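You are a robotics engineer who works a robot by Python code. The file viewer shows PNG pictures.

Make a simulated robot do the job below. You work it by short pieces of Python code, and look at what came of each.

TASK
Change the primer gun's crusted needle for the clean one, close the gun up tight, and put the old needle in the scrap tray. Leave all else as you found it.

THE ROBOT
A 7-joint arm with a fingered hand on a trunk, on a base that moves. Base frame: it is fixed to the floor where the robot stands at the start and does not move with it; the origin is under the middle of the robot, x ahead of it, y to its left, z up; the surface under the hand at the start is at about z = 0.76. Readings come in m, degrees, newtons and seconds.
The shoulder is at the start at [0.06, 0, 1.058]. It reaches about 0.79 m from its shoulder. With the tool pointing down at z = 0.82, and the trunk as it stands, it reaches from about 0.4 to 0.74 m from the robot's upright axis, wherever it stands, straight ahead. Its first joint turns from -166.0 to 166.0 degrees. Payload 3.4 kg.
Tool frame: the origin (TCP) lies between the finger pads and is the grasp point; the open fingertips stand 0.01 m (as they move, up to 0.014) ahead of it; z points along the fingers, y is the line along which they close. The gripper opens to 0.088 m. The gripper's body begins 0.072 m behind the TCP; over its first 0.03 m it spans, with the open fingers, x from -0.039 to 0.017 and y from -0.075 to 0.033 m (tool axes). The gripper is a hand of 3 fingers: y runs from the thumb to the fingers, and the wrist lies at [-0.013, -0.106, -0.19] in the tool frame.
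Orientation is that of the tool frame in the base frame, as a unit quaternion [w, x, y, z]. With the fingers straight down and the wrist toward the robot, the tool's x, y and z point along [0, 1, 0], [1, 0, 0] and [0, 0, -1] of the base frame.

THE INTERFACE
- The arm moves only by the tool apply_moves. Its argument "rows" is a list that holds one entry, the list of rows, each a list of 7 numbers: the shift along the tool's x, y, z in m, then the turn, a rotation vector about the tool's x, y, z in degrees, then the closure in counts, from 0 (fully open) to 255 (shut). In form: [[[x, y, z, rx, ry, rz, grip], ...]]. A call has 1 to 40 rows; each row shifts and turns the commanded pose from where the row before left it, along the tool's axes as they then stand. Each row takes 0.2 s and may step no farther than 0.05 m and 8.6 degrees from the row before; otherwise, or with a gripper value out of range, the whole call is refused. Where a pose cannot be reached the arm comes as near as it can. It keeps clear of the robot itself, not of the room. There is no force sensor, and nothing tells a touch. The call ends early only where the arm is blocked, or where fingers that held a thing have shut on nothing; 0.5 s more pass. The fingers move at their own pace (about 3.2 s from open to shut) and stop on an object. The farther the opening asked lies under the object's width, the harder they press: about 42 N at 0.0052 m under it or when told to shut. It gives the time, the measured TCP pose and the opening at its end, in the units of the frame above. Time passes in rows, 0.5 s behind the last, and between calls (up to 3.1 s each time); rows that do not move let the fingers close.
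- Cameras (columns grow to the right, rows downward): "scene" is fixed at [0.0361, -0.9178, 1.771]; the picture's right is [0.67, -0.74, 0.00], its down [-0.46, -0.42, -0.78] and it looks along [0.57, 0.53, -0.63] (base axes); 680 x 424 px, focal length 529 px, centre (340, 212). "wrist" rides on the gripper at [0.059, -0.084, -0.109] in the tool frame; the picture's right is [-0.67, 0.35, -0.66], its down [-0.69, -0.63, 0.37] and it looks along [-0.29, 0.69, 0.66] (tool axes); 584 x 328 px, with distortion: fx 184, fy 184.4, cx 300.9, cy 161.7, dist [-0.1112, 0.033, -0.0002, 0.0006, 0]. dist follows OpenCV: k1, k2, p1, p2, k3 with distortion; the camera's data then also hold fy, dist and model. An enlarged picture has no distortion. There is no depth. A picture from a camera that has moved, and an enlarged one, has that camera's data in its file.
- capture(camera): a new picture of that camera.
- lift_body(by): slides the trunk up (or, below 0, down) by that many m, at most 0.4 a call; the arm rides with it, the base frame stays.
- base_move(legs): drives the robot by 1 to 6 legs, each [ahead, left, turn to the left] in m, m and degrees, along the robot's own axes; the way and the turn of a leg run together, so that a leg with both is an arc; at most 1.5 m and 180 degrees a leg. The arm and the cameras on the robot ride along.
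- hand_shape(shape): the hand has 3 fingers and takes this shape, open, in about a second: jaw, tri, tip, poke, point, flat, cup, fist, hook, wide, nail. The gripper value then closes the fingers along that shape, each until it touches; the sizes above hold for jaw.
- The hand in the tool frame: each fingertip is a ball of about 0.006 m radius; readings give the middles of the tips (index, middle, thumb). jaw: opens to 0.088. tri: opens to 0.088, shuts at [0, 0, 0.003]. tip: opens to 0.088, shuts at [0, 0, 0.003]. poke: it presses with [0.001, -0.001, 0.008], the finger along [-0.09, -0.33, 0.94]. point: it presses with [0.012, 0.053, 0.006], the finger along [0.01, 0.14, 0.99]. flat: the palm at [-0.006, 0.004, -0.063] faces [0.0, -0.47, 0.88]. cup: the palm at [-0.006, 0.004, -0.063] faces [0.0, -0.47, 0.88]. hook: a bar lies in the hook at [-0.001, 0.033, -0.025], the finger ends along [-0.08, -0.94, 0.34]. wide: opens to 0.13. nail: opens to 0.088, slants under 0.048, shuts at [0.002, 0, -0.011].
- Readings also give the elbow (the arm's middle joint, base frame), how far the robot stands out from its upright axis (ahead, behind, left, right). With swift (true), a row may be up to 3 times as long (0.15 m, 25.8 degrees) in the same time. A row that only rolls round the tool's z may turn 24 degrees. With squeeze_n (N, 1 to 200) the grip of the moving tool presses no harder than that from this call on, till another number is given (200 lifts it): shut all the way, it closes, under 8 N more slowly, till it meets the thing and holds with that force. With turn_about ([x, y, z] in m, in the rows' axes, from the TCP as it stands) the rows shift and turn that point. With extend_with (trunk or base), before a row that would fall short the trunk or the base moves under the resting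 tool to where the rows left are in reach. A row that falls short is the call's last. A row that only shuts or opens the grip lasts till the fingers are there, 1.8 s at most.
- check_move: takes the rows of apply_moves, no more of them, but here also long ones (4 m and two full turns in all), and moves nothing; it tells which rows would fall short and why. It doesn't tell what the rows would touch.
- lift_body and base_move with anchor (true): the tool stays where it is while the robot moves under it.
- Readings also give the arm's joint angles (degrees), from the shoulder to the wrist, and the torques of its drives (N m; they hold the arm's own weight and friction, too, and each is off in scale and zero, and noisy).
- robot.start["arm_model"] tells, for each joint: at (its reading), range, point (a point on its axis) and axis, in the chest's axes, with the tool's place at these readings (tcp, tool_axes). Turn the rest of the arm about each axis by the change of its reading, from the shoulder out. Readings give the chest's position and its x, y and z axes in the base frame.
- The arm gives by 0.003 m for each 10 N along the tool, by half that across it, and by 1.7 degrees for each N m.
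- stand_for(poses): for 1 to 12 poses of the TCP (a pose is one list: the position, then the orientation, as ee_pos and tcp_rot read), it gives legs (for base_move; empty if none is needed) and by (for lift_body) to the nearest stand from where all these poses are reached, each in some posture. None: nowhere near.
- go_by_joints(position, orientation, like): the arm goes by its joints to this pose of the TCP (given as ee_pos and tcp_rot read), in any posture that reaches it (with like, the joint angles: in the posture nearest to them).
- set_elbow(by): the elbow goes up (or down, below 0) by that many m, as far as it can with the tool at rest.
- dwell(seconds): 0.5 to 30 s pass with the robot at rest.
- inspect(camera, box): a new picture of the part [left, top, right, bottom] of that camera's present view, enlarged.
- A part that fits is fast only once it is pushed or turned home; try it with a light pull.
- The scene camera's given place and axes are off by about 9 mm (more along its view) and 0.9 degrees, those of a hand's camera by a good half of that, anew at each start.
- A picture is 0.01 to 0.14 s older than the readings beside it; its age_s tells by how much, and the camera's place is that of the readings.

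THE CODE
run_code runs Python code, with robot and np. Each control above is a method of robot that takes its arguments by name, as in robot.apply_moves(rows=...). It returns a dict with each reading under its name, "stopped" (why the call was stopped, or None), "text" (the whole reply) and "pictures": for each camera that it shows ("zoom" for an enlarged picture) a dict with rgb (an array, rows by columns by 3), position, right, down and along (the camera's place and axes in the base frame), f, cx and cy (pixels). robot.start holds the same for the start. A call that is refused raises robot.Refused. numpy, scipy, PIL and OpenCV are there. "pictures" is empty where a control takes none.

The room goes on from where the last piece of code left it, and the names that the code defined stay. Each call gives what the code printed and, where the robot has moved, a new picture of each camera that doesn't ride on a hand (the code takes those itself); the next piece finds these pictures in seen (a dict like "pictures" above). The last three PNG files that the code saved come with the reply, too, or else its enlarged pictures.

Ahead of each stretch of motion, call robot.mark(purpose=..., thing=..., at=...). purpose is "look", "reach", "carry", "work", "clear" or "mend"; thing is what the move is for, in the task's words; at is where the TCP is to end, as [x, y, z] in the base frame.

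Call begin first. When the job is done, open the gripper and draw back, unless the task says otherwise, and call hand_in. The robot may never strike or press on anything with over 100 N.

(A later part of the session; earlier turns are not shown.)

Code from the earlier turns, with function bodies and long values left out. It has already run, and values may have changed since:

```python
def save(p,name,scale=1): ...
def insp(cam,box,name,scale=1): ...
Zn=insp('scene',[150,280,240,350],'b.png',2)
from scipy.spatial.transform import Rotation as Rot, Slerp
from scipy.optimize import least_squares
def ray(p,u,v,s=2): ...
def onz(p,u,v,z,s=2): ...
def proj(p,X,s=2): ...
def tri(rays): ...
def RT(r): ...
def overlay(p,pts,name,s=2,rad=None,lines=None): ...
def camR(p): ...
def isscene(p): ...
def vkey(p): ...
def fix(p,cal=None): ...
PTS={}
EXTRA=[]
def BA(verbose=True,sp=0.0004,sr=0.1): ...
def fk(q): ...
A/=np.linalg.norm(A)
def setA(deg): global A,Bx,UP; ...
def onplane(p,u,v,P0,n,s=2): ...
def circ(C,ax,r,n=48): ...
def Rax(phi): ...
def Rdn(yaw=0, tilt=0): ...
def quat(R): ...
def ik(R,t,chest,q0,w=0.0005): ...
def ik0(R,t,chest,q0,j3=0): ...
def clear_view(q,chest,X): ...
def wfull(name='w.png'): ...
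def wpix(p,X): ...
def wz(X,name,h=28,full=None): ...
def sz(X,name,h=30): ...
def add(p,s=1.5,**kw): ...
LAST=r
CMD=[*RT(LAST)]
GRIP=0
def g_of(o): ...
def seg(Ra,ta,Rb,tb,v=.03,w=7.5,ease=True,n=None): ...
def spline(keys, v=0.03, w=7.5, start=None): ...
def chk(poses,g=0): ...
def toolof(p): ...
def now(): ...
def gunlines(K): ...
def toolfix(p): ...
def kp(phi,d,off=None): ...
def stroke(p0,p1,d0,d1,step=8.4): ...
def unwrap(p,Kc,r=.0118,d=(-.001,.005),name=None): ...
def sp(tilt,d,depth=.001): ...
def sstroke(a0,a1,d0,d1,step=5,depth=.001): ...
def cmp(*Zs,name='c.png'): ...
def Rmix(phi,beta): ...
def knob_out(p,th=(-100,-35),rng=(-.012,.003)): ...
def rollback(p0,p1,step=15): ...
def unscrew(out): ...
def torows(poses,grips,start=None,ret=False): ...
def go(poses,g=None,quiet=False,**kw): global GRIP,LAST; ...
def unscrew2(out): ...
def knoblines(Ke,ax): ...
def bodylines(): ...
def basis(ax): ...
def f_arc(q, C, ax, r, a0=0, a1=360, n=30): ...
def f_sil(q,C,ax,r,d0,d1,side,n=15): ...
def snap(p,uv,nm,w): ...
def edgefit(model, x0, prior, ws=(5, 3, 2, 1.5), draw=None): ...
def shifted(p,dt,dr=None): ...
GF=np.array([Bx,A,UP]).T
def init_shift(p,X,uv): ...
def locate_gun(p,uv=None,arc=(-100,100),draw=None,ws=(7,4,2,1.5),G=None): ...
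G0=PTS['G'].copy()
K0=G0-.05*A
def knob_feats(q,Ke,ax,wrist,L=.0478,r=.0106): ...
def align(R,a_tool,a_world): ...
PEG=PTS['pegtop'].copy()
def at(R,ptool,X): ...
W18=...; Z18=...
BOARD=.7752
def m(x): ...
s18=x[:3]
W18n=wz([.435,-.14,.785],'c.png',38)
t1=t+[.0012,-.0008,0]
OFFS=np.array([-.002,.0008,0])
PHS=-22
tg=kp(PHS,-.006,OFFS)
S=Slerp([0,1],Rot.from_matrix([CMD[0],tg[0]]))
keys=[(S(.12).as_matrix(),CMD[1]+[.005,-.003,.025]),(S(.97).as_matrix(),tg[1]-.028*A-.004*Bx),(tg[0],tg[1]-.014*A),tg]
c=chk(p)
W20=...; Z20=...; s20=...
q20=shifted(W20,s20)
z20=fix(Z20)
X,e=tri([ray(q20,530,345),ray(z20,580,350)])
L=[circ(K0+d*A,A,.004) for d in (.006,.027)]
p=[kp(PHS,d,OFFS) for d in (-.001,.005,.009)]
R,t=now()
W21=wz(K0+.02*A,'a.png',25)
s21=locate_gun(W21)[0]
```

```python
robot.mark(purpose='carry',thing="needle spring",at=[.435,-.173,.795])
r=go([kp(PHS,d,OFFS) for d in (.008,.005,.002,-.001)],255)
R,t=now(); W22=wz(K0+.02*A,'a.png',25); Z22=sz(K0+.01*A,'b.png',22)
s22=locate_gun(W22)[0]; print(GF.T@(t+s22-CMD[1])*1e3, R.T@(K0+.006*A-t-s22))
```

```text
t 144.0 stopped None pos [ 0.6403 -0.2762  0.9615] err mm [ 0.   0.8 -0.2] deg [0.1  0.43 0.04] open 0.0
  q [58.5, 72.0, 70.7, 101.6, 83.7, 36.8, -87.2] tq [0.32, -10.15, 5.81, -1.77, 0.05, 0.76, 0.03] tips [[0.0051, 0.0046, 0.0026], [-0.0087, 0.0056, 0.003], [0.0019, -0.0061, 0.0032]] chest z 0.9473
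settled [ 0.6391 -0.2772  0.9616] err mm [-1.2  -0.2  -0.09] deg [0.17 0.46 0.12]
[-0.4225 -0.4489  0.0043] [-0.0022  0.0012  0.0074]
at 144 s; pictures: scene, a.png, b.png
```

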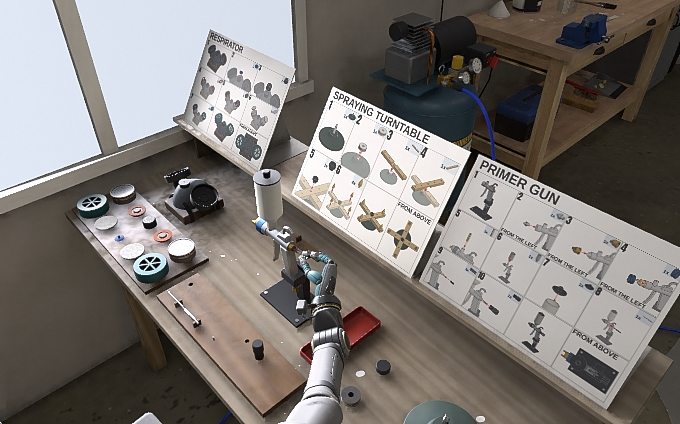

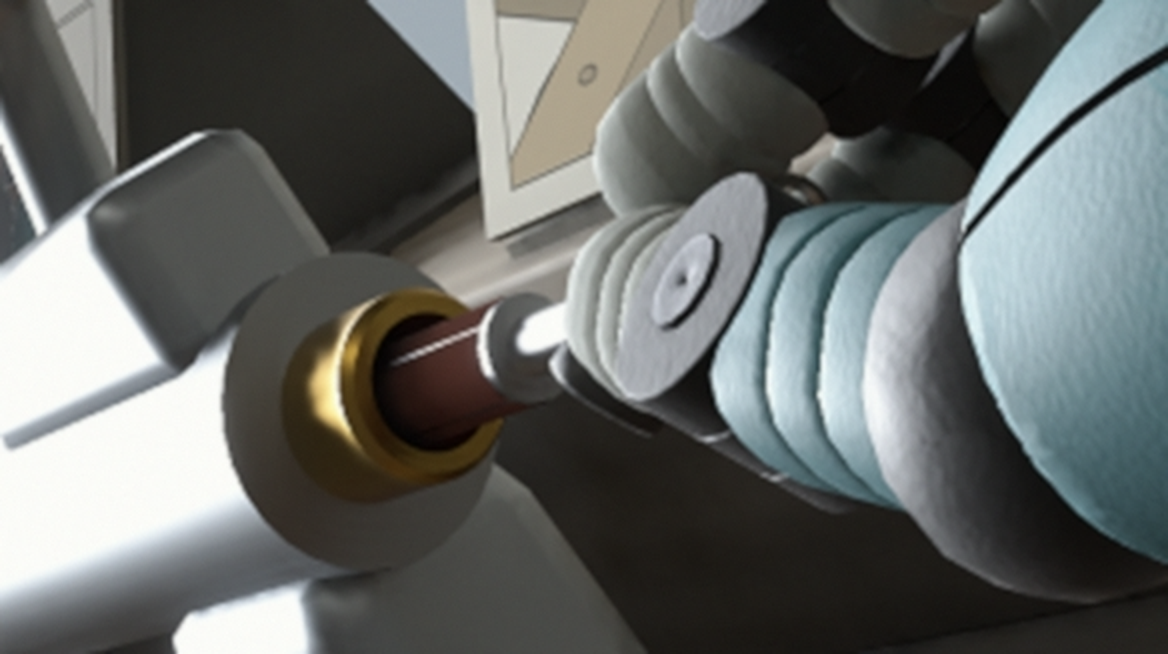

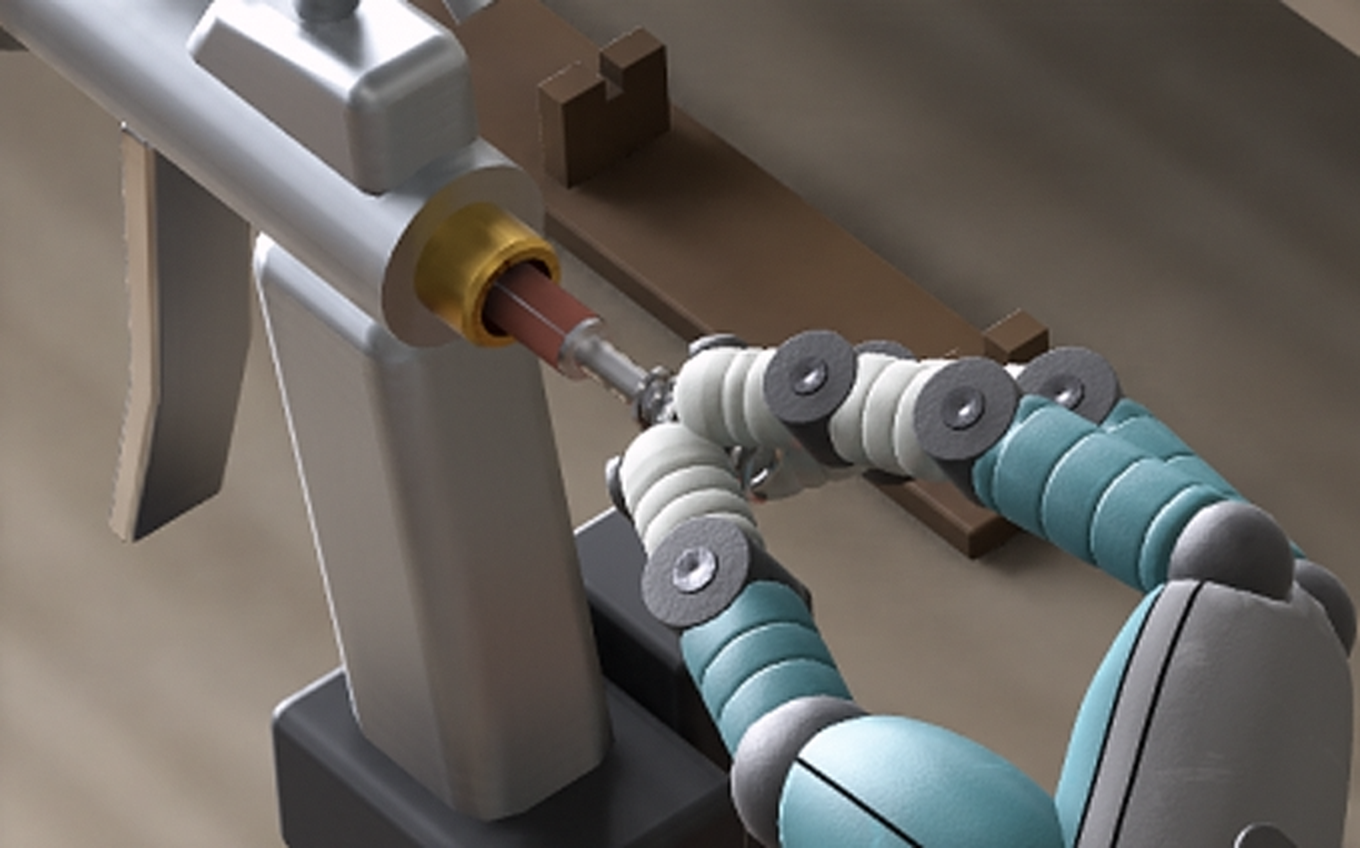

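```python
r=go([kp(PHS,d,OFFS) for d in (-.004,-.008,-.013,-.017)],255)
R,t=now(); W23=wz(K0+.01*A,'a.png',25); Z23=sz(K0+.005*A,'b.png',16)
s23=locate_gun(W23)[0]; R23,t23=R,t+s23; print(GF.T@(t+s23-CMD[1])*1e3, R.T@(K0+.006*A-t-s23))
```

```text
t 145.1 stopped None pos [ 0.6388 -0.2913  0.9624] err mm [-0.2  1.7  0.7] deg [0.1  0.43 0.04] open 0.0
  q [60.1, 70.9, 69.8, 101.3, 81.5, 38.6, -84.1] tq [-0.16, -9.73, 5.7, -1.85, 0.05, 0.76, 0.03] tips [[0.0051, 0.0046, 0.0026], [-0.0087, 0.0056, 0.003], [0.0004, -0.0059, 0.002]] chest z 0.9473
settled [ 0.6395 -0.2921  0.9621] err mm [0.59 0.88 0.49] deg [0.22 0.46 0.13]
[0.5521 1.0433 0.0923] [-0.002   0.0003  0.0219]
at 145 s; pictures: scene, a.png, b.png
```

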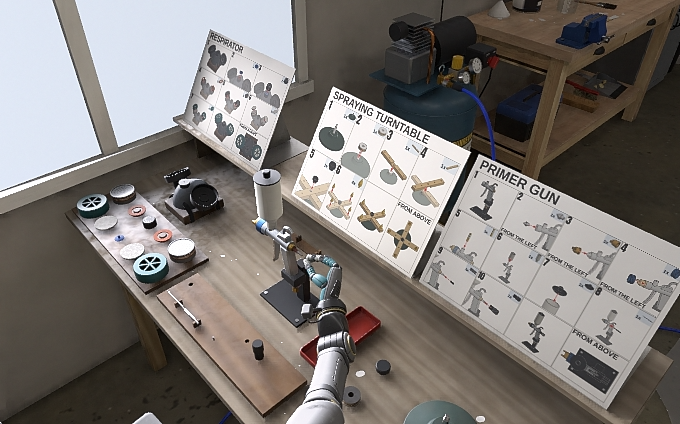

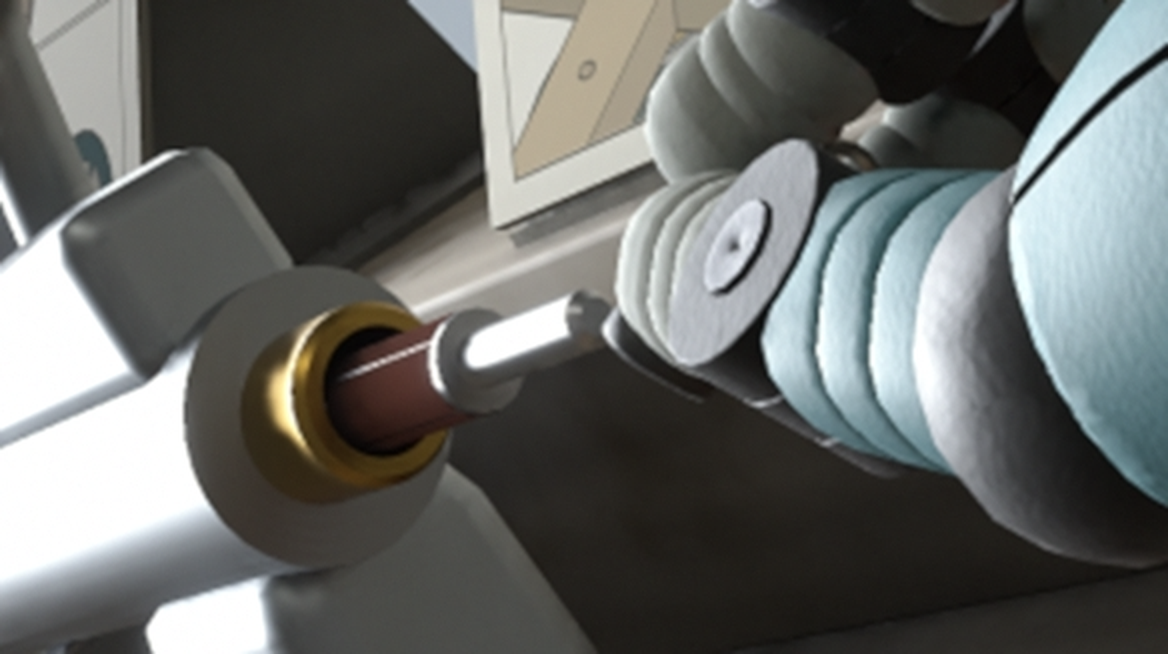

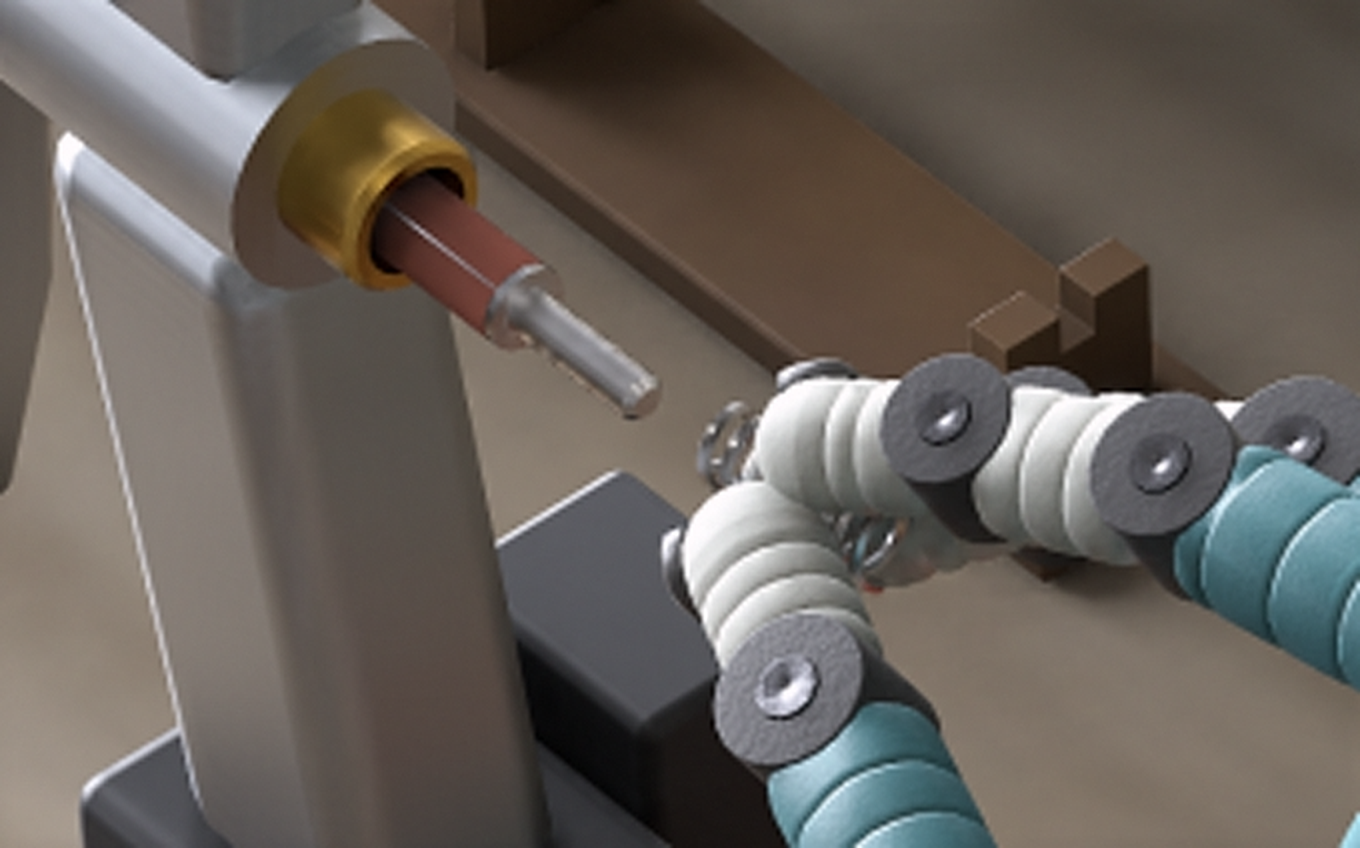

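```python
z=fix(Z23); q23=shifted(W23,s23)
for n,a,b in [('tail',(645,399),(594,320)),('sleeve',(524,306),(481,362))]:
    X,e=tri([ray(z,*a),ray(q23,*b)]); print(n,GF.T@(X-K0),e, GF.T@(onplane(z,*a,K0,Bx*.6-UP*.8)-K0))
for a in ((730,443),(876,548)): print(R23.T@(onplane(z,*a,K0,Bx*.6-UP*.8)-t23))
SF=np.array([-.002,.0006,.0175]); PIN=PTS['pintop'].copy()
Rp=Rdn(15); tgt=at(Rp,SF,PIN+.004*UP)
S=Slerp([0,1],Rot.from_matrix([CMD[0],Rp]))
keys=[(S(.15).as_matrix(),CMD[1]+[-.025,-.012,0]),(S(.7).as_matrix(),np.array([.50,-.24,.935])),(S(1).as_matrix(),tgt[1]+[.004,-.003,.045]),(Rp,tgt[1]+.018*UP),tgt]
p=spline(keys,v=.02,w=7.5); print(len(p)); c=chk(p)
if 'every row is in reach' in c['text']:
    r=go(p,255); R,t=now(); W24=wz(PIN,'a.png',25); Z24=sz(PIN+.01*UP,'b.png',16); W24f=wfull('c.png')
```

```text
tail [ 0.0001  0.01   -0.0006] [0.00013905527079956522, 0.00013905527079965924] [-0.0001  0.0095 -0.0001]
sleeve [ 0.0003  0.0261 -0.0007] [5.877749441424313e-06, 5.877749441450537e-06] [-0.0001  0.0256 -0.0001]
[-0.0016  0.0016  0.0156]
[-0.0014  0.002  -0.0028]
18
every row is in reach
fingertips at the last pose, as now bent (base frame): [[0.438, -0.163, 0.807], [0.441, -0.176, 0.807], [0.428, -0.169, 0.808]]
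t 149.2 stopped None pos [ 0.4329 -0.1692  0.8099] err mm [-0.9  2.   1.3] deg [0.22 0.26 0.09] open 0.0
  q [90.9, -8.5, 134.0, 130.6, -49.2, 18.6, 79.1] tq [-0.12, 4.7, -0.63, -4.32, -0.08, -0.12, -0.04] tips [[0.0054, 0.0041, 0.0028], [-0.0103, 0.0062, 0.0046], [0.0007, -0.0047, 0.0025]] chest z 0.9466
settled [ 0.4318 -0.1692  0.812 ] err mm [-2.04  1.99  3.35] deg [ 0.17  0.36 -0.  ]
at 149 s; pictures: scene, a.png, b.png, c.png
```

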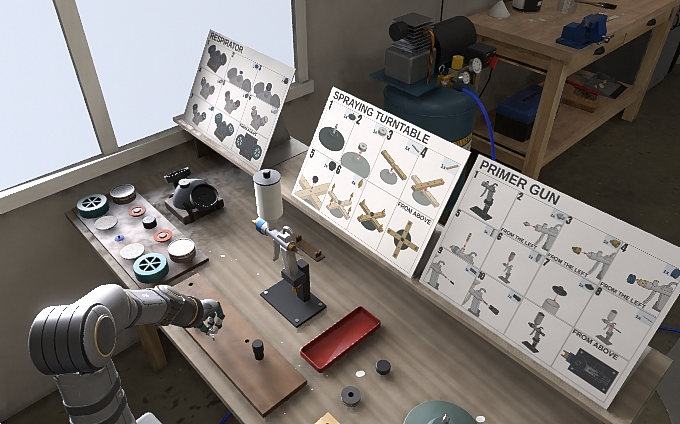

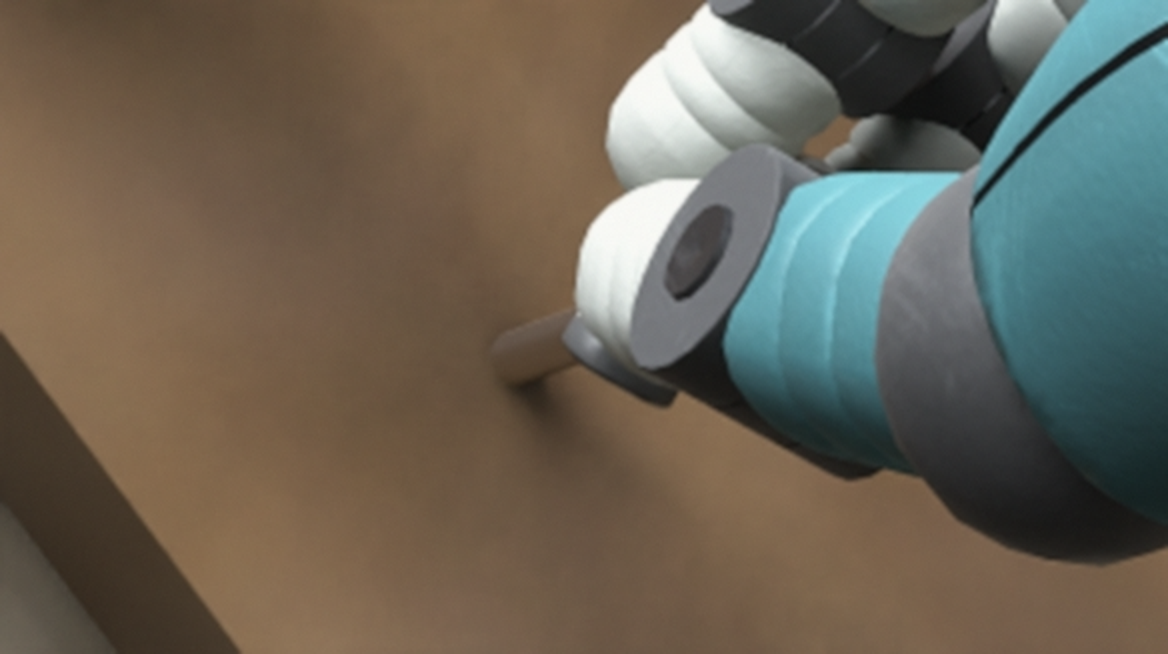

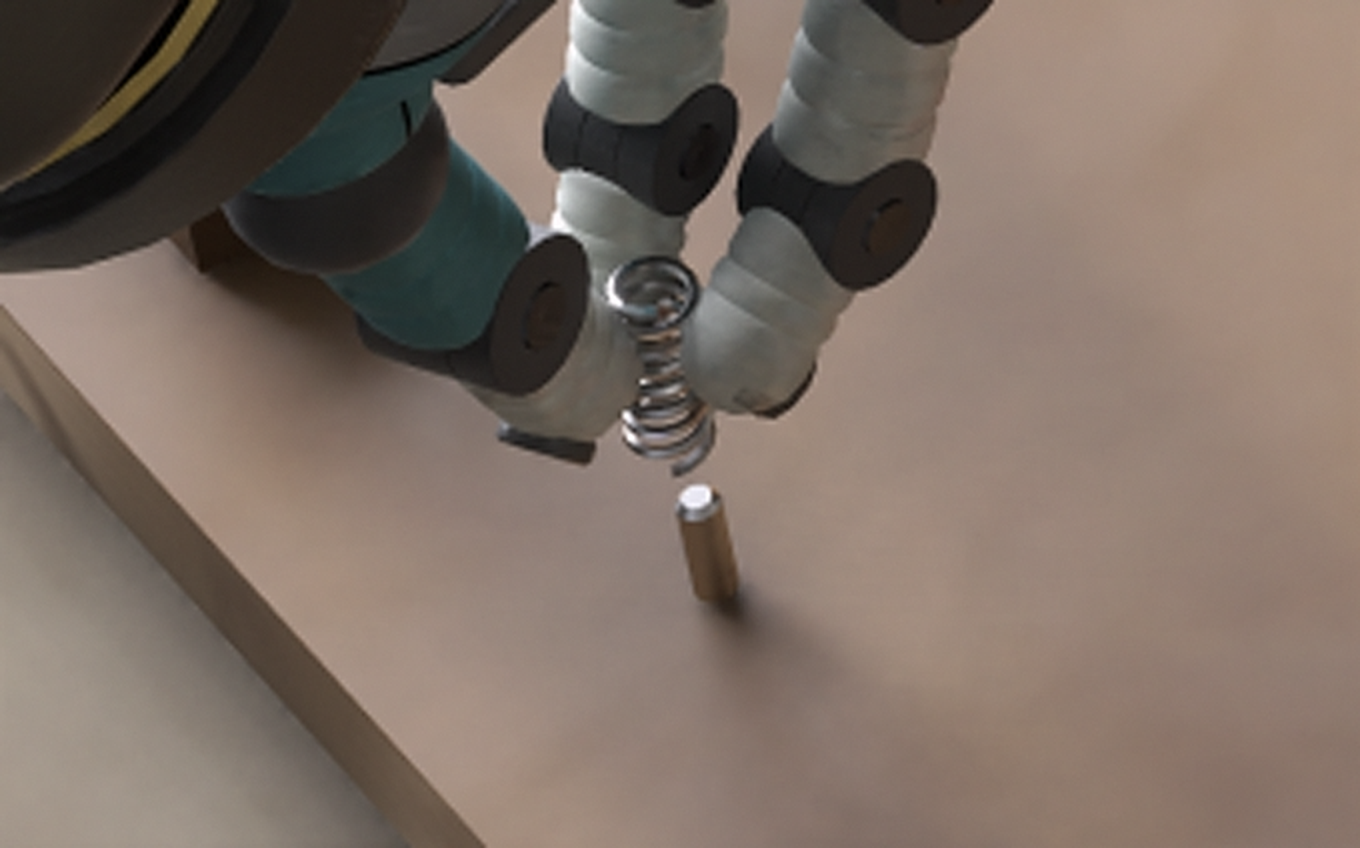

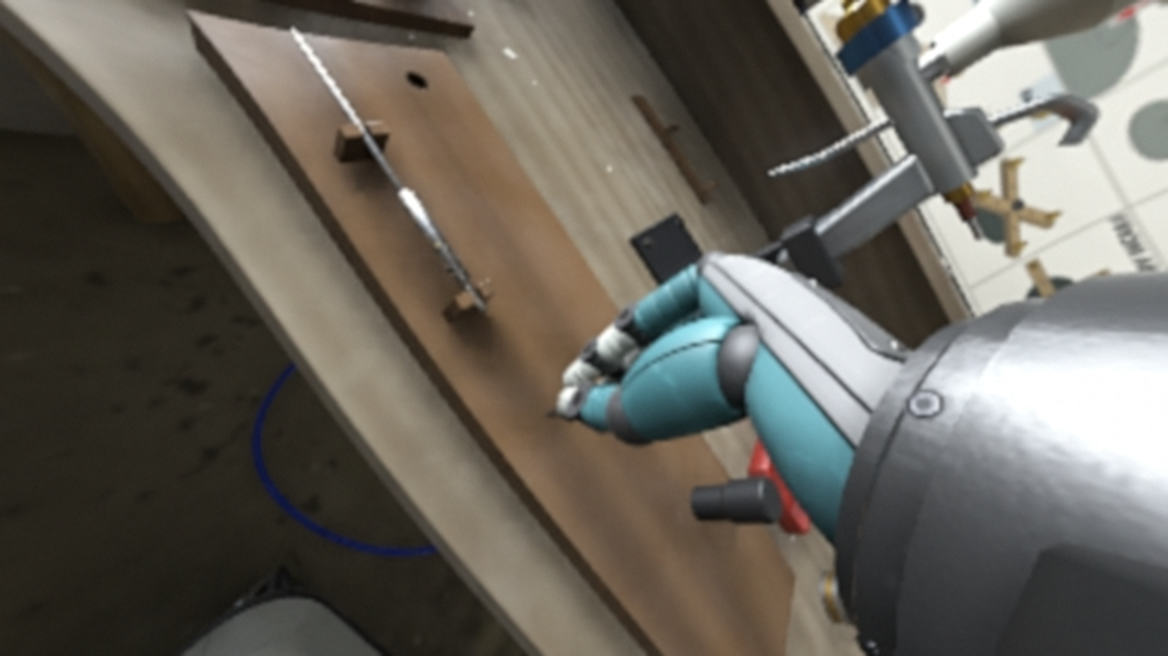

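```python
W24a=wz([.44,-.08,.79],'a.png',45,W24f); W24b=wz([.62,-.11,.77],'b.png',35,W24f); W24c=wz([.48,.02,.78],'c.png',35,W24f)
for w,ns in ((W24a,['ntail']),(W24b,['spot','boltL','boltB','plateL']),(W24c,['ntip','hole2','s3','s5','boardTL'])): print({n:proj(fix(w),PTS[n]).round() for n in ns})
```

```text
{'ntail': array([777., 590.])}
{'spot': array([511., 163.]), 'boltL': array([703., 490.]), 'boltB': array([842., 401.]), 'plateL': array([615., 477.])}
{'ntip': array([222., 130.]), 'hole2': array([783., 378.]), 's3': array([1175.,  269.]), 's5': array([1288.,  407.]), 'boardTL': array([-208.,   77.])}
at 149 s; pictures: a.png, b.png, c.png
```

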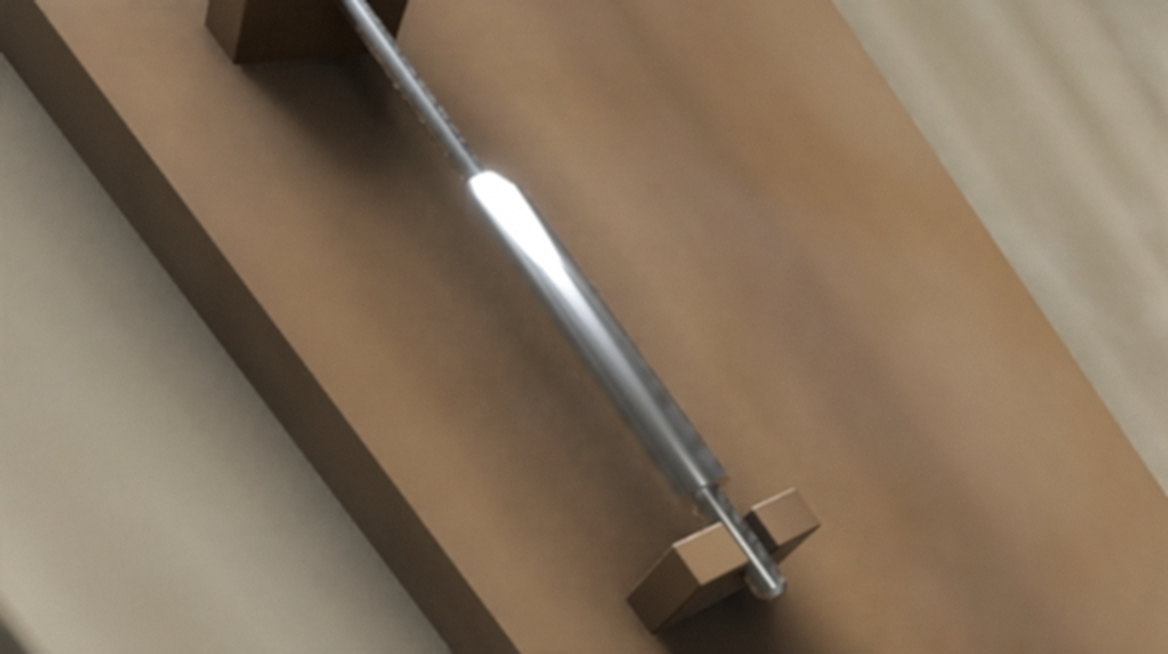

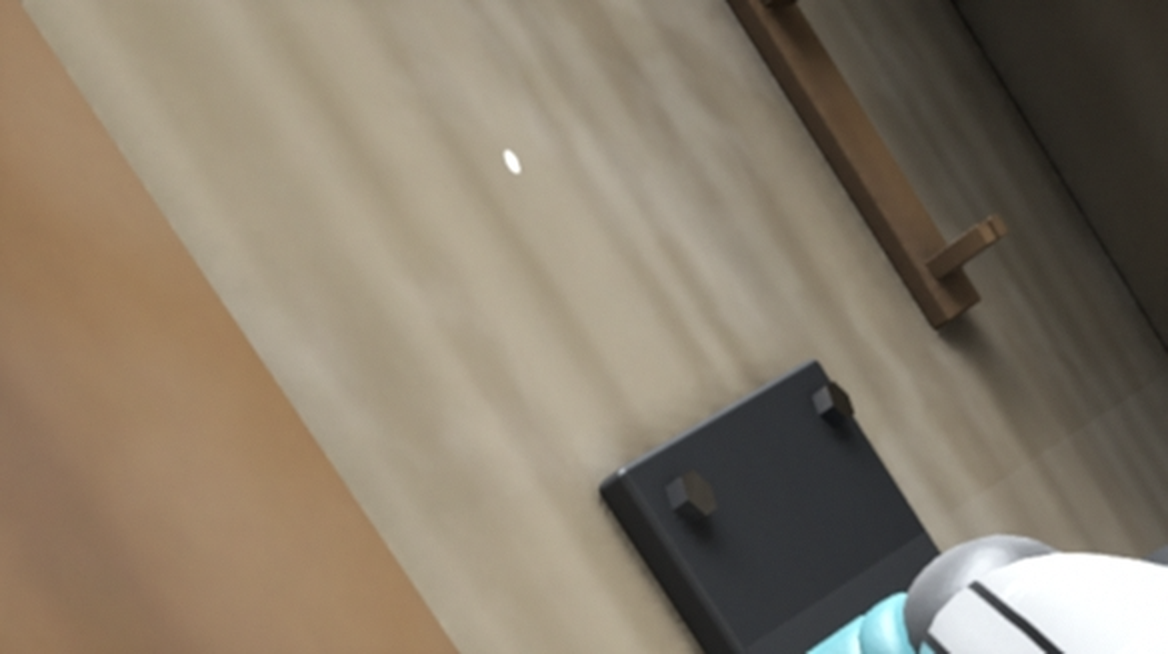

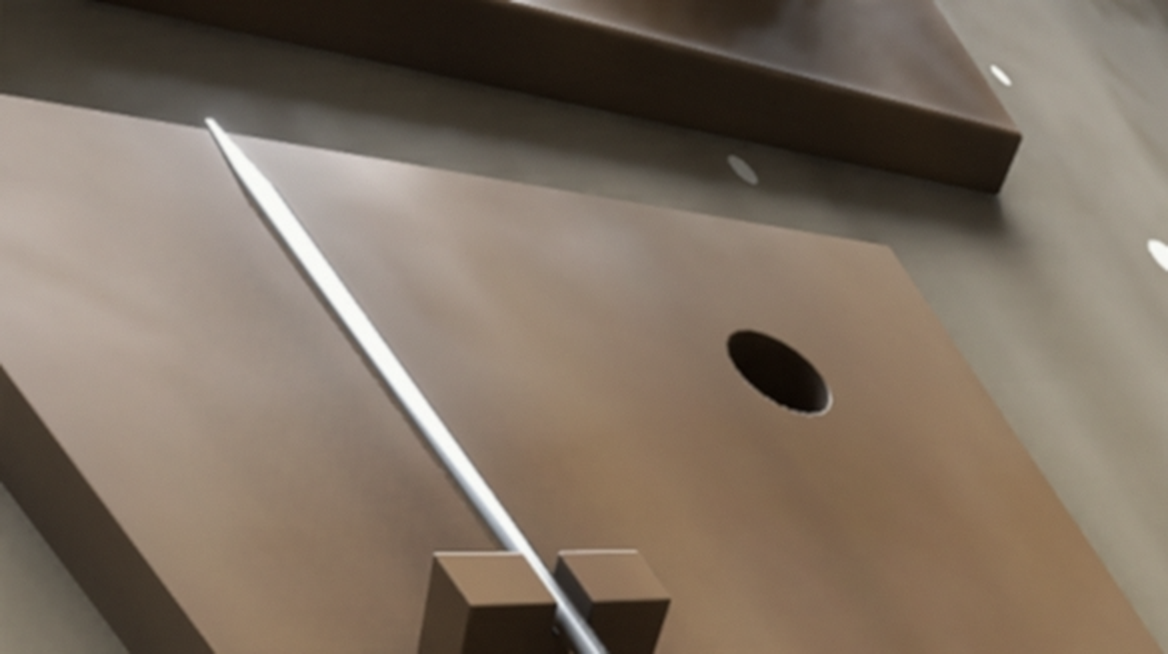

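```python
add(W24a,2.5,ntail=(770,589)); add(W24b,spot=(512,161)); add(W24b,3,boltL=(700,494),boltB=(841,401))
add(W24c,2,ntip=(209,119),hole2=(779,373),s4=(1001,75))
add(W18n,pintop=(624,509),ntail=(619,203)); add(Z24,2,pintop=(696,496)); add(W18,3,hole1=(474,3))
add(W24,3,pinbase=(512,361)); add(Z24,3,pinbase=(715,584)); add(W18n,2.5,pinbase=(596,553))
add(W18,2,pegbase=proj(shifted(W18,s18),[PEG[0],PEG[1],BOARD])); add(Z18,2,pegbase=proj(fix(Z18),[PEG[0],PEG[1],BOARD]))
add(W24a,2,crA=(820,524),crB=(701,587)); add(W18n,2,crA=(694,201),crB=(561,137)); add(Zn,2,crA=(749,478),crB=(661,529))
EXTRA.append(lambda P,F:[*((P['pintop']-P['pinbase'])[:2]/.0001),*((P['pegtop']-P['pegbase'])[:2]/.0001)]+[(P[n][2]-P['hole1'][2])/.0002 for n in ('hole2','pinbase','pegbase','boardBR')])
BA(True,sp=.0007,sr=.08)
R24,t24=toolfix(W24); z=fix(Z24); PIN=PTS['pintop'].copy()
print('true-cmd',(t24-CMD[1])*1e3,'pin in tool',R24.T@(PIN-t24))
def rayT(p,uv,R,t):
    o,d=ray(fix(p),*uv); return R.T@(o-t),R.T@d
G0n=PTS['G']; t23b=t23+(G0n-G0)
for a,b in (((730,443),(669,438)),((876,548),(652,294))):
    print(tri([rayT(Z23,a,R23,t23b),rayT(Z24,b,R24,t24)]))
tips=[t24+R24@np.array(a) for a in LAST['fingertips']]
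overlay(z,tips,'b.png',rad=.0057,lines=[circ(t24+R24@np.array([-.002,.001,zz]),UP,.0034) for zz in (-.0028,.0156)]+[circ(PIN,UP,.0018)])
overlay(fix(W24),tips,'a.png',rad=.0057,lines=[circ(t24+R24@np.array([-.002,.001,zz]),UP,.0034) for zz in (-.0028,.0156)]+[circ(PIN,UP,.0018),circ(PTS['pinbase'],UP,.0018)])
```

```text
cost 34.095515856680635 table 0.7604669884526706 0.0005303179544618628
scene [ 0.0019 -0.0092  0.0043] [0.6254 0.5751 0.0719]
wrist [ 0.0045 -0.002  -0.0033] [-0.2227 -0.348   0.2024] sd [0.0003 0.0003 0.0005] [0.0775 0.0702 0.0679]
 view 0 [-0.0001 -0.0003  0.0008] [0.0067 0.031  0.0133]
 view 1 [-0.0003  0.0003  0.0001] [-0.014  -0.0075  0.0053]
 view 2 [-0.      0.0002 -0.0002] [-0.0387 -0.0102 -0.0202]
 view 3 [-0.0005  0.0002  0.0002] [-0.0153  0.01   -0.0169]
 view 4 [ 0.0004 -0.0002 -0.0009] [ 0.0194 -0.0213 -0.0346]
 view 5 [0.0003 0.0002 0.0001] [-0.0051  0.0106 -0.0014]
 view 6 [-0.0002 -0.0001 -0.    ] [ 0.0045 -0.011   0.0048]
 view 7 [-0.0004 -0.0011  0.0002] [ 0.0392 -0.0147  0.0115]
 view 8 [-0.0003 -0.     -0.    ] [ 0.001  -0.0113  0.003 ]
 view 9 [-0.0001  0.0004 -0.0001] [-0.0154 -0.0065 -0.0016]
 view 10 [-0.     -0.0001 -0.    ] [ 0.0046 -0.0015  0.0011]
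 view 11 [0.0006 0.0004 0.    ] [-0.0139  0.021  -0.0072]
 view 12 [-0.0002 -0.0006  0.0001] [ 0.0241 -0.0093  0.0081]
 view 13 [-0.0008  0.     -0.0004] [ 0.0191 -0.0535  0.0464]
 view 14 [ 0.0001 -0.0002  0.0001] [0.007  0.0046 0.0001]
 view 15 [-0.0002  0.0003 -0.0001] [-0.0111 -0.0082  0.0002]
hole2 [0.5058 0.0159 0.776 ] [0.0005 0.0006 0.0005]
hole1 [ 0.4847 -0.2328  0.776 ] [0.0004 0.0004 0.0005]
pintop [ 0.4347 -0.1735  0.788 ] [0.0004 0.0005 0.0006]
pegtop [ 0.4753 -0.2872  0.7915] [0.0004 0.0004 0.001 ]
ntip [0.4462 0.0291 0.7912] [0.0006 0.0008 0.0008]
ntail [ 0.4345 -0.1163  0.7897] [0.0004 0.0005 0.0006]
boardTL [0.4232 0.0467 0.7761] [0.0006 0.0009 0.0011]
boardBR [ 0.5044 -0.41    0.7759] [0.0005 0.0005 0.0005]
boltL [ 0.6192 -0.1463  0.7728] [0.0005 0.0006 0.0008]
boltF [ 0.6089 -0.2714  0.7725] [0.0004 0.0005 0.0008]
plateL [ 0.609  -0.1343  0.7659] [0.0007 0.0008 0.0013]
spot [ 0.6566 -0.0719  0.7605] [0.0005 0.0006 0.0006]
spot2 [ 0.6029 -0.4786  0.7605] [0.0007 0.0006 0.0006]
washer [ 0.5423 -0.5034  0.7746] [0.0007 0.0006 0.0012]
horn [ 0.647  -0.0916  0.9614] [0.0015 0.0014 0.0018]
trig [ 0.6448 -0.1584  0.8713] [0.0015 0.0015 0.0021]
s3 [0.6379 0.0564 0.7604] [0.0006 0.0008 0.0006]
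s4 [0.6261 0.0968 0.7604] [0.0006 0.0008 0.0006]
s5 [0.6428 0.0243 0.7605] [0.0006 0.0008 0.0006]
s6 [0.6545 0.0167 0.7605] [0.0006 0.0008 0.0006]
s7 [ 0.5271 -0.3626  0.7604] [0.0005 0.0004 0.0006]
s8 [ 0.502  -0.4266  0.7605] [0.0005 0.0005 0.0006]
s9 [ 0.4232 -0.4244  0.7605] [0.0006 0.0005 0.0006]
boltR [ 0.6846 -0.2777  0.7724] [0.0005 0.0006 0.0009]
knobend [ 0.6419 -0.2757  0.9605] [0.0003 0.0004 0.0003]
s10 [ 0.5442 -0.2851  0.7605] [0.0004 0.0005 0.0006]
s11 [ 0.5489 -0.427   0.7605] [0.0005 0.0004 0.0006]
boltB [ 0.6949 -0.153   0.7725] [0.0005 0.0007 0.0007]
G [ 0.6458 -0.2264  0.9602] [0.0002 0.0003 0.0002]
pinbase [ 0.4347 -0.1735  0.7761] [0.0004 0.0004 0.0005]
pegbase [ 0.4753 -0.2872  0.776 ] [0.0004 0.0004 0.0005]
crA [ 0.4448 -0.113   0.7931] [0.0005 0.0005 0.0006]
crB [ 0.4251 -0.1115  0.7928] [0.0004 0.0005 0.0006]
[('ntail', 2, array([-3.4, -0.4]), 2.0), ('known', 'S', array([10.7,  4.9]), 6), ('known', 'W', array([1.5, 5.5]), 3)]
true-cmd [-1.3181  2.0937  2.9134] pin in tool [-0.0048  0.0015  0.0235]
(array([-0.0029,  0.0016,  0.0167]), [0.00024623922066898405, 0.0002462392206688969])
(array([-0.0033,  0.0025, -0.0015]), [7.160816463207416e-05, 7.160816463213789e-05])
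at 149 s; pictures: b.png, a.png
```

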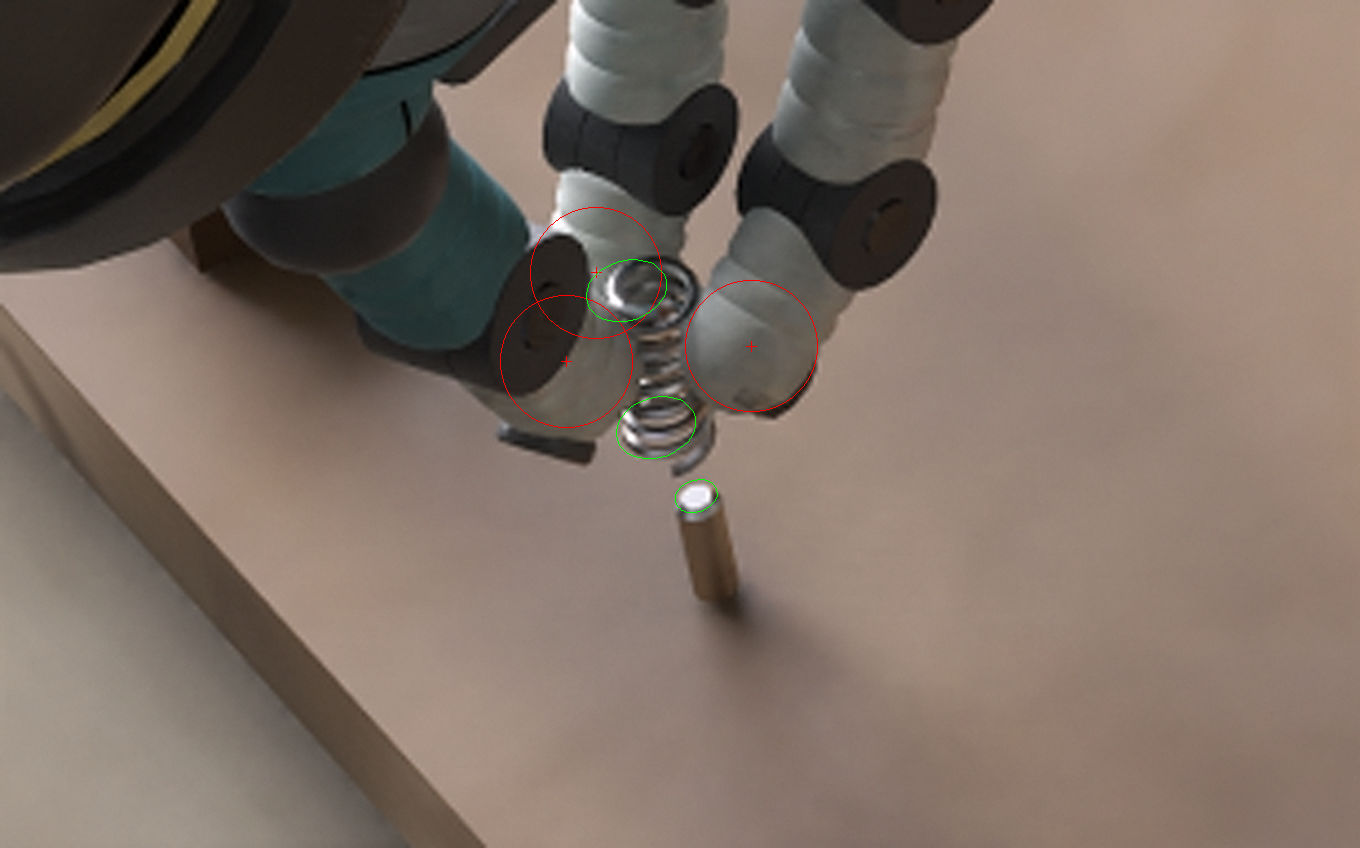

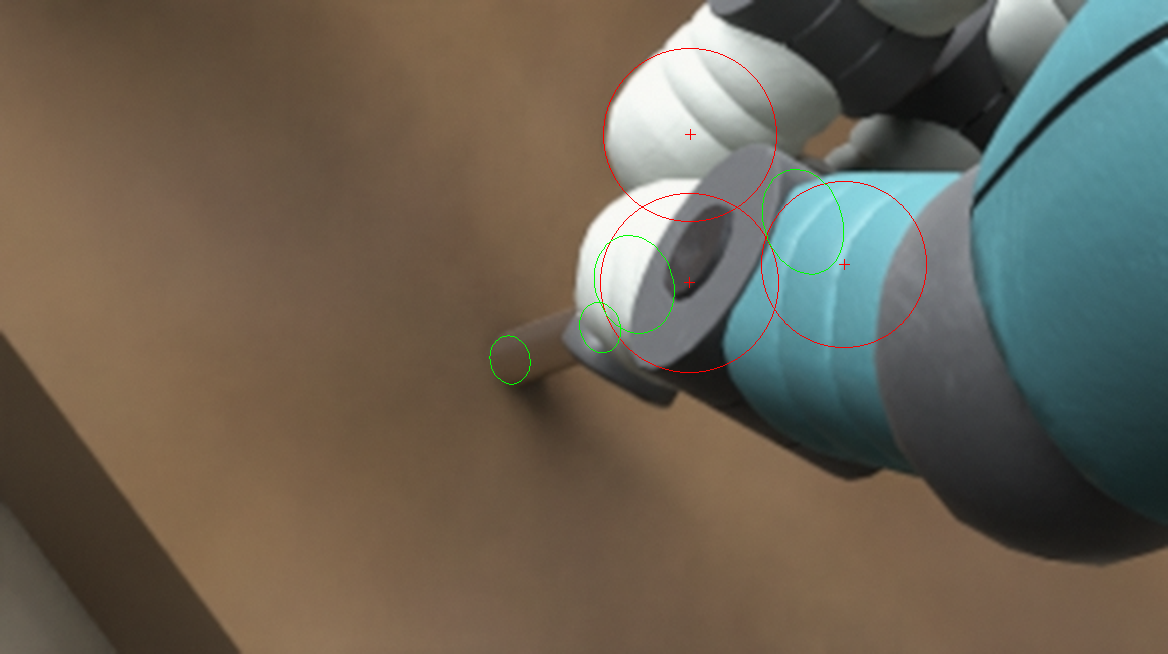

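```python
R,t=CMD; d=R24@np.array([-.0019,-.0003,0])
r=go([(R,t+d*.8-.002*UP),(R,t+d-.0055*UP)],255); now()
W25=wz(PIN,'a.png',25); Z25=sz(PIN+.01*UP,'b.png',16); W25a=wz([.44,-.08,.79],'c.png',45)
```

```text
t 150.0 stopped None pos [ 0.4333 -0.1692  0.8046] err mm [-0.6  3.9  1.5] deg [0.05 0.25 0.09] open 0.0
  q [90.6, -9.5, 133.4, 131.1, -50.0, 17.2, 80.2] tq [-0.52, 4.76, -0.6, -4.18, -0.19, -0.13, 0.03] tips [[0.0054, 0.0041, 0.0028], [-0.0103, 0.0062, 0.0046], [0.0007, -0.0047, 0.0025]] chest z 0.9466
settled [ 0.4324 -0.1705  0.8059] err mm [-1.45  2.59  2.76] deg [ 0.02  0.18 -0.02]
at 150 s; pictures: scene, a.png, b.png, c.png
```

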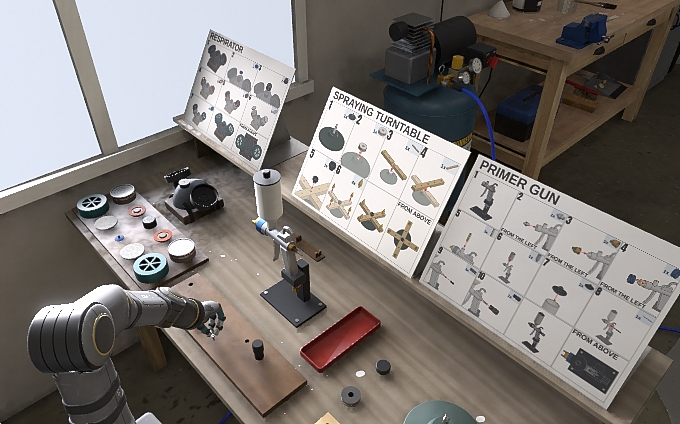

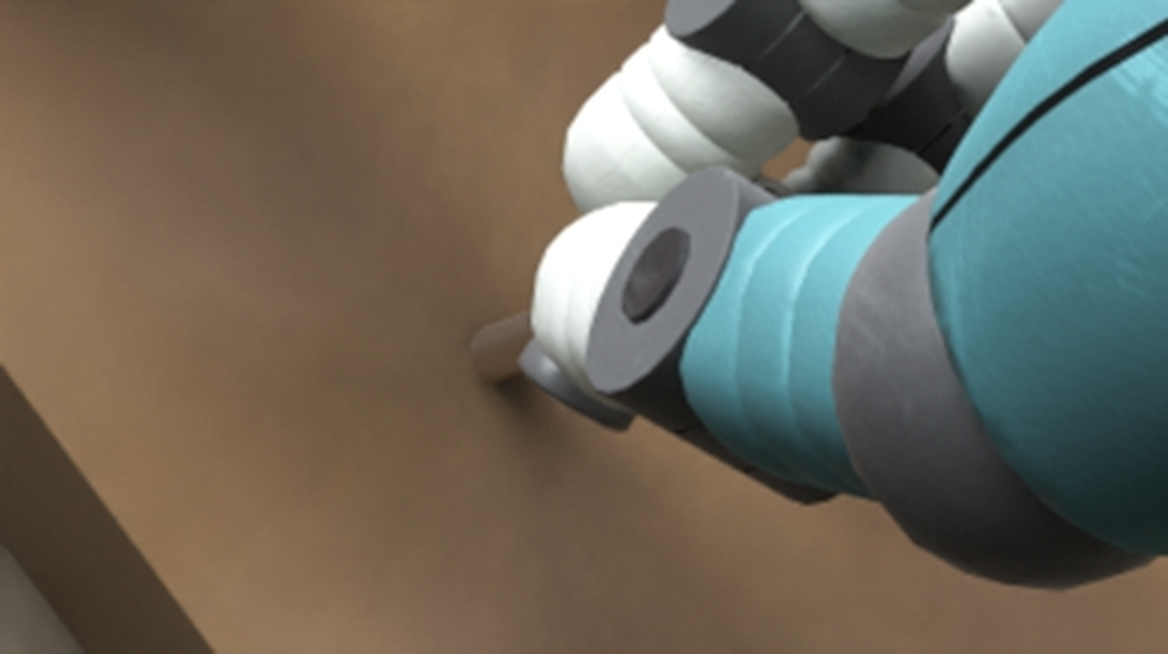

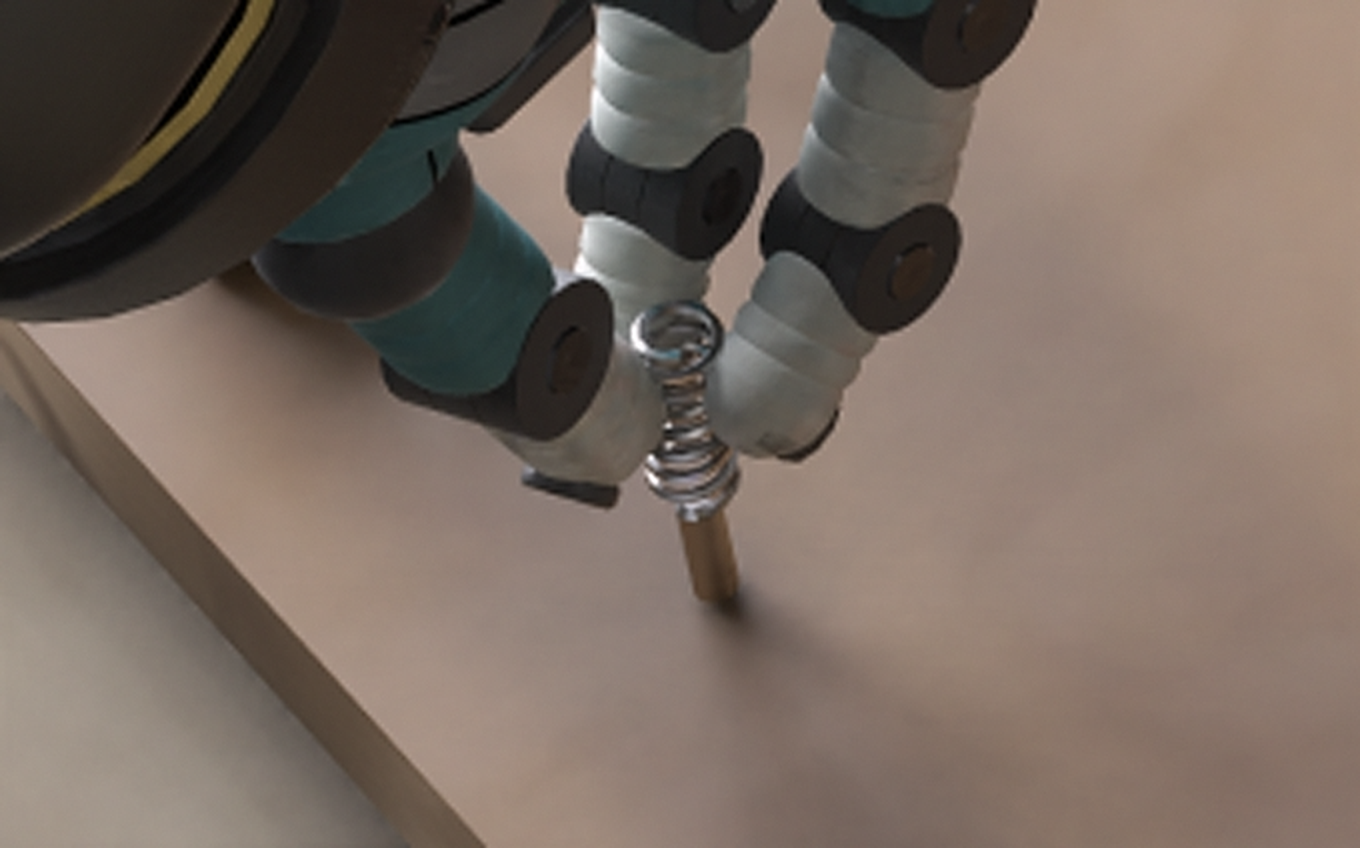

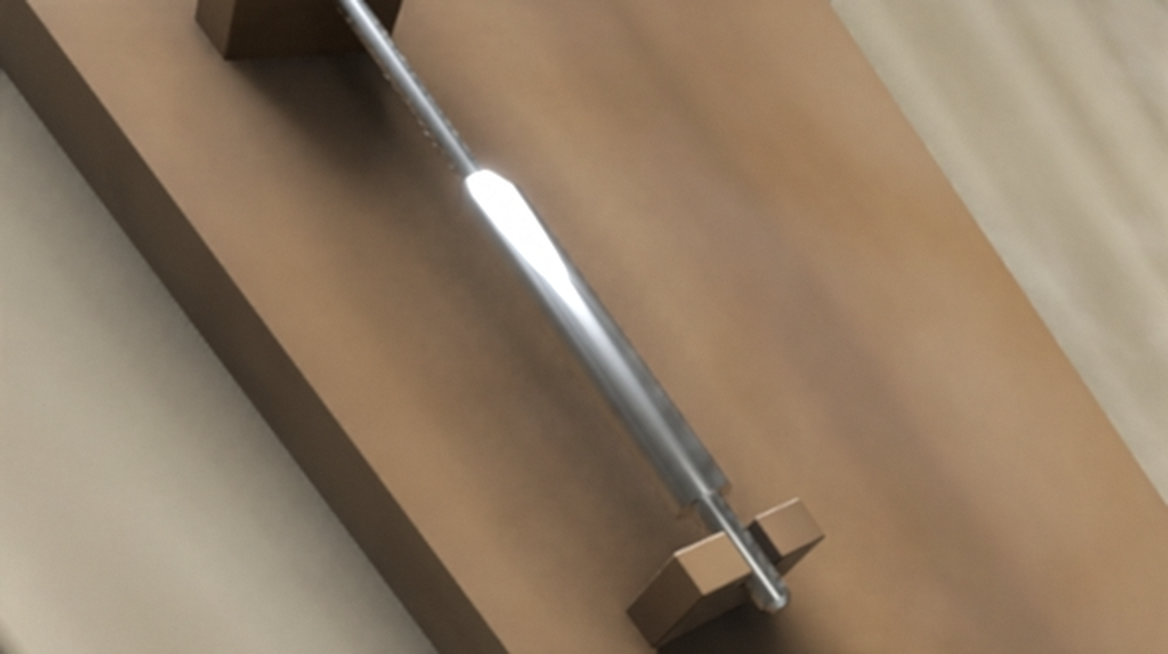

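```python
def handpos(Wobs,Sobs):
    # Wobs: (wrist picture,u,v,world point); Sobs: (scene picture,u,v,point in tool)
    R,t=toolof(Wobs[0][0])
    def f(x):
        o=[x[:3]/.001,x[3:]/np.radians(.07)]; M=Rot.from_rotvec(x[3:]).as_matrix()
        for p,u,v,X in Wobs: o.append((proj(shifted(p,x[:3],x[3:]),X)-[u,v])/2)
        for p,u,v,X in Sobs: o.append((proj(fix(p),t+x[:3]+M@R@np.array(X))-[u,v])/2)
        return np.concatenate(o)
    s=least_squares(f,np.zeros(6),x_scale=.001); print('res',s.fun.round(1)); return Rot.from_rotvec(s.x[3:]).as_matrix()@R,t+s.x[:3]
SF=np.array([-.0029,.0016,.0167]); SRr=np.array([-.0033,.0025,-.0015])
R25,t25=handpos([(W25,492,356,PTS['pinbase']),(W25a,824,536,PTS['crA']),(W25a,704,596,PTS['crB'])],[(Z25,676,339,SRr)])
e=R25.T@(PIN-t25)-SF; print('pin rel. to mouth',e*1e3,'true-cmd',(t25-CMD[1])*1e3)
if np.linalg.norm(e[:2])<.0009:
    R,t=CMD; d=R25@np.array([e[0],e[1],0]); sl=R25@np.array([.0001,-.0003,0])
    r=go([(R,t+d+sl*k/.012-k*UP) for k in (.001,.003,.006,.009,.012)],255); now()
    W26=wz(PIN,'a.png',25); Z26=sz(PIN+.01*UP,'b.png',16)
```

```text
res [ 0.5 -0.   0.2  0.   0.2 -0.  -0.9  0.8  0.5 -0.4 -0.1  0.4 -0.6  1.3]
pin rel. to mouth [-0.3781 -0.3535  1.4157] true-cmd [-0.9536  2.5821  2.9884]
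t 151.9 stopped None pos [ 0.4323 -0.1713  0.7922] err mm [-0.9  2.2  1.1] deg [0.22 0.26 0.09] open 0.0
  q [85.6, -13.6, 127.7, 131.7, -47.3, 13.3, 79.8] tq [0.07, 4.11, -0.96, -3.51, -0.03, 0.03, 0.03] tips [[0.0054, 0.0041, 0.0028], [-0.0099, 0.0052, 0.0026], [0.0007, -0.0047, 0.0025]] chest z 0.9467
settled [ 0.4329 -0.172   0.7932] err mm [-0.35  1.55  2.1 ] deg [ 0.19  0.2  -0.01]
at 152 s; pictures: scene, a.png, b.png
```

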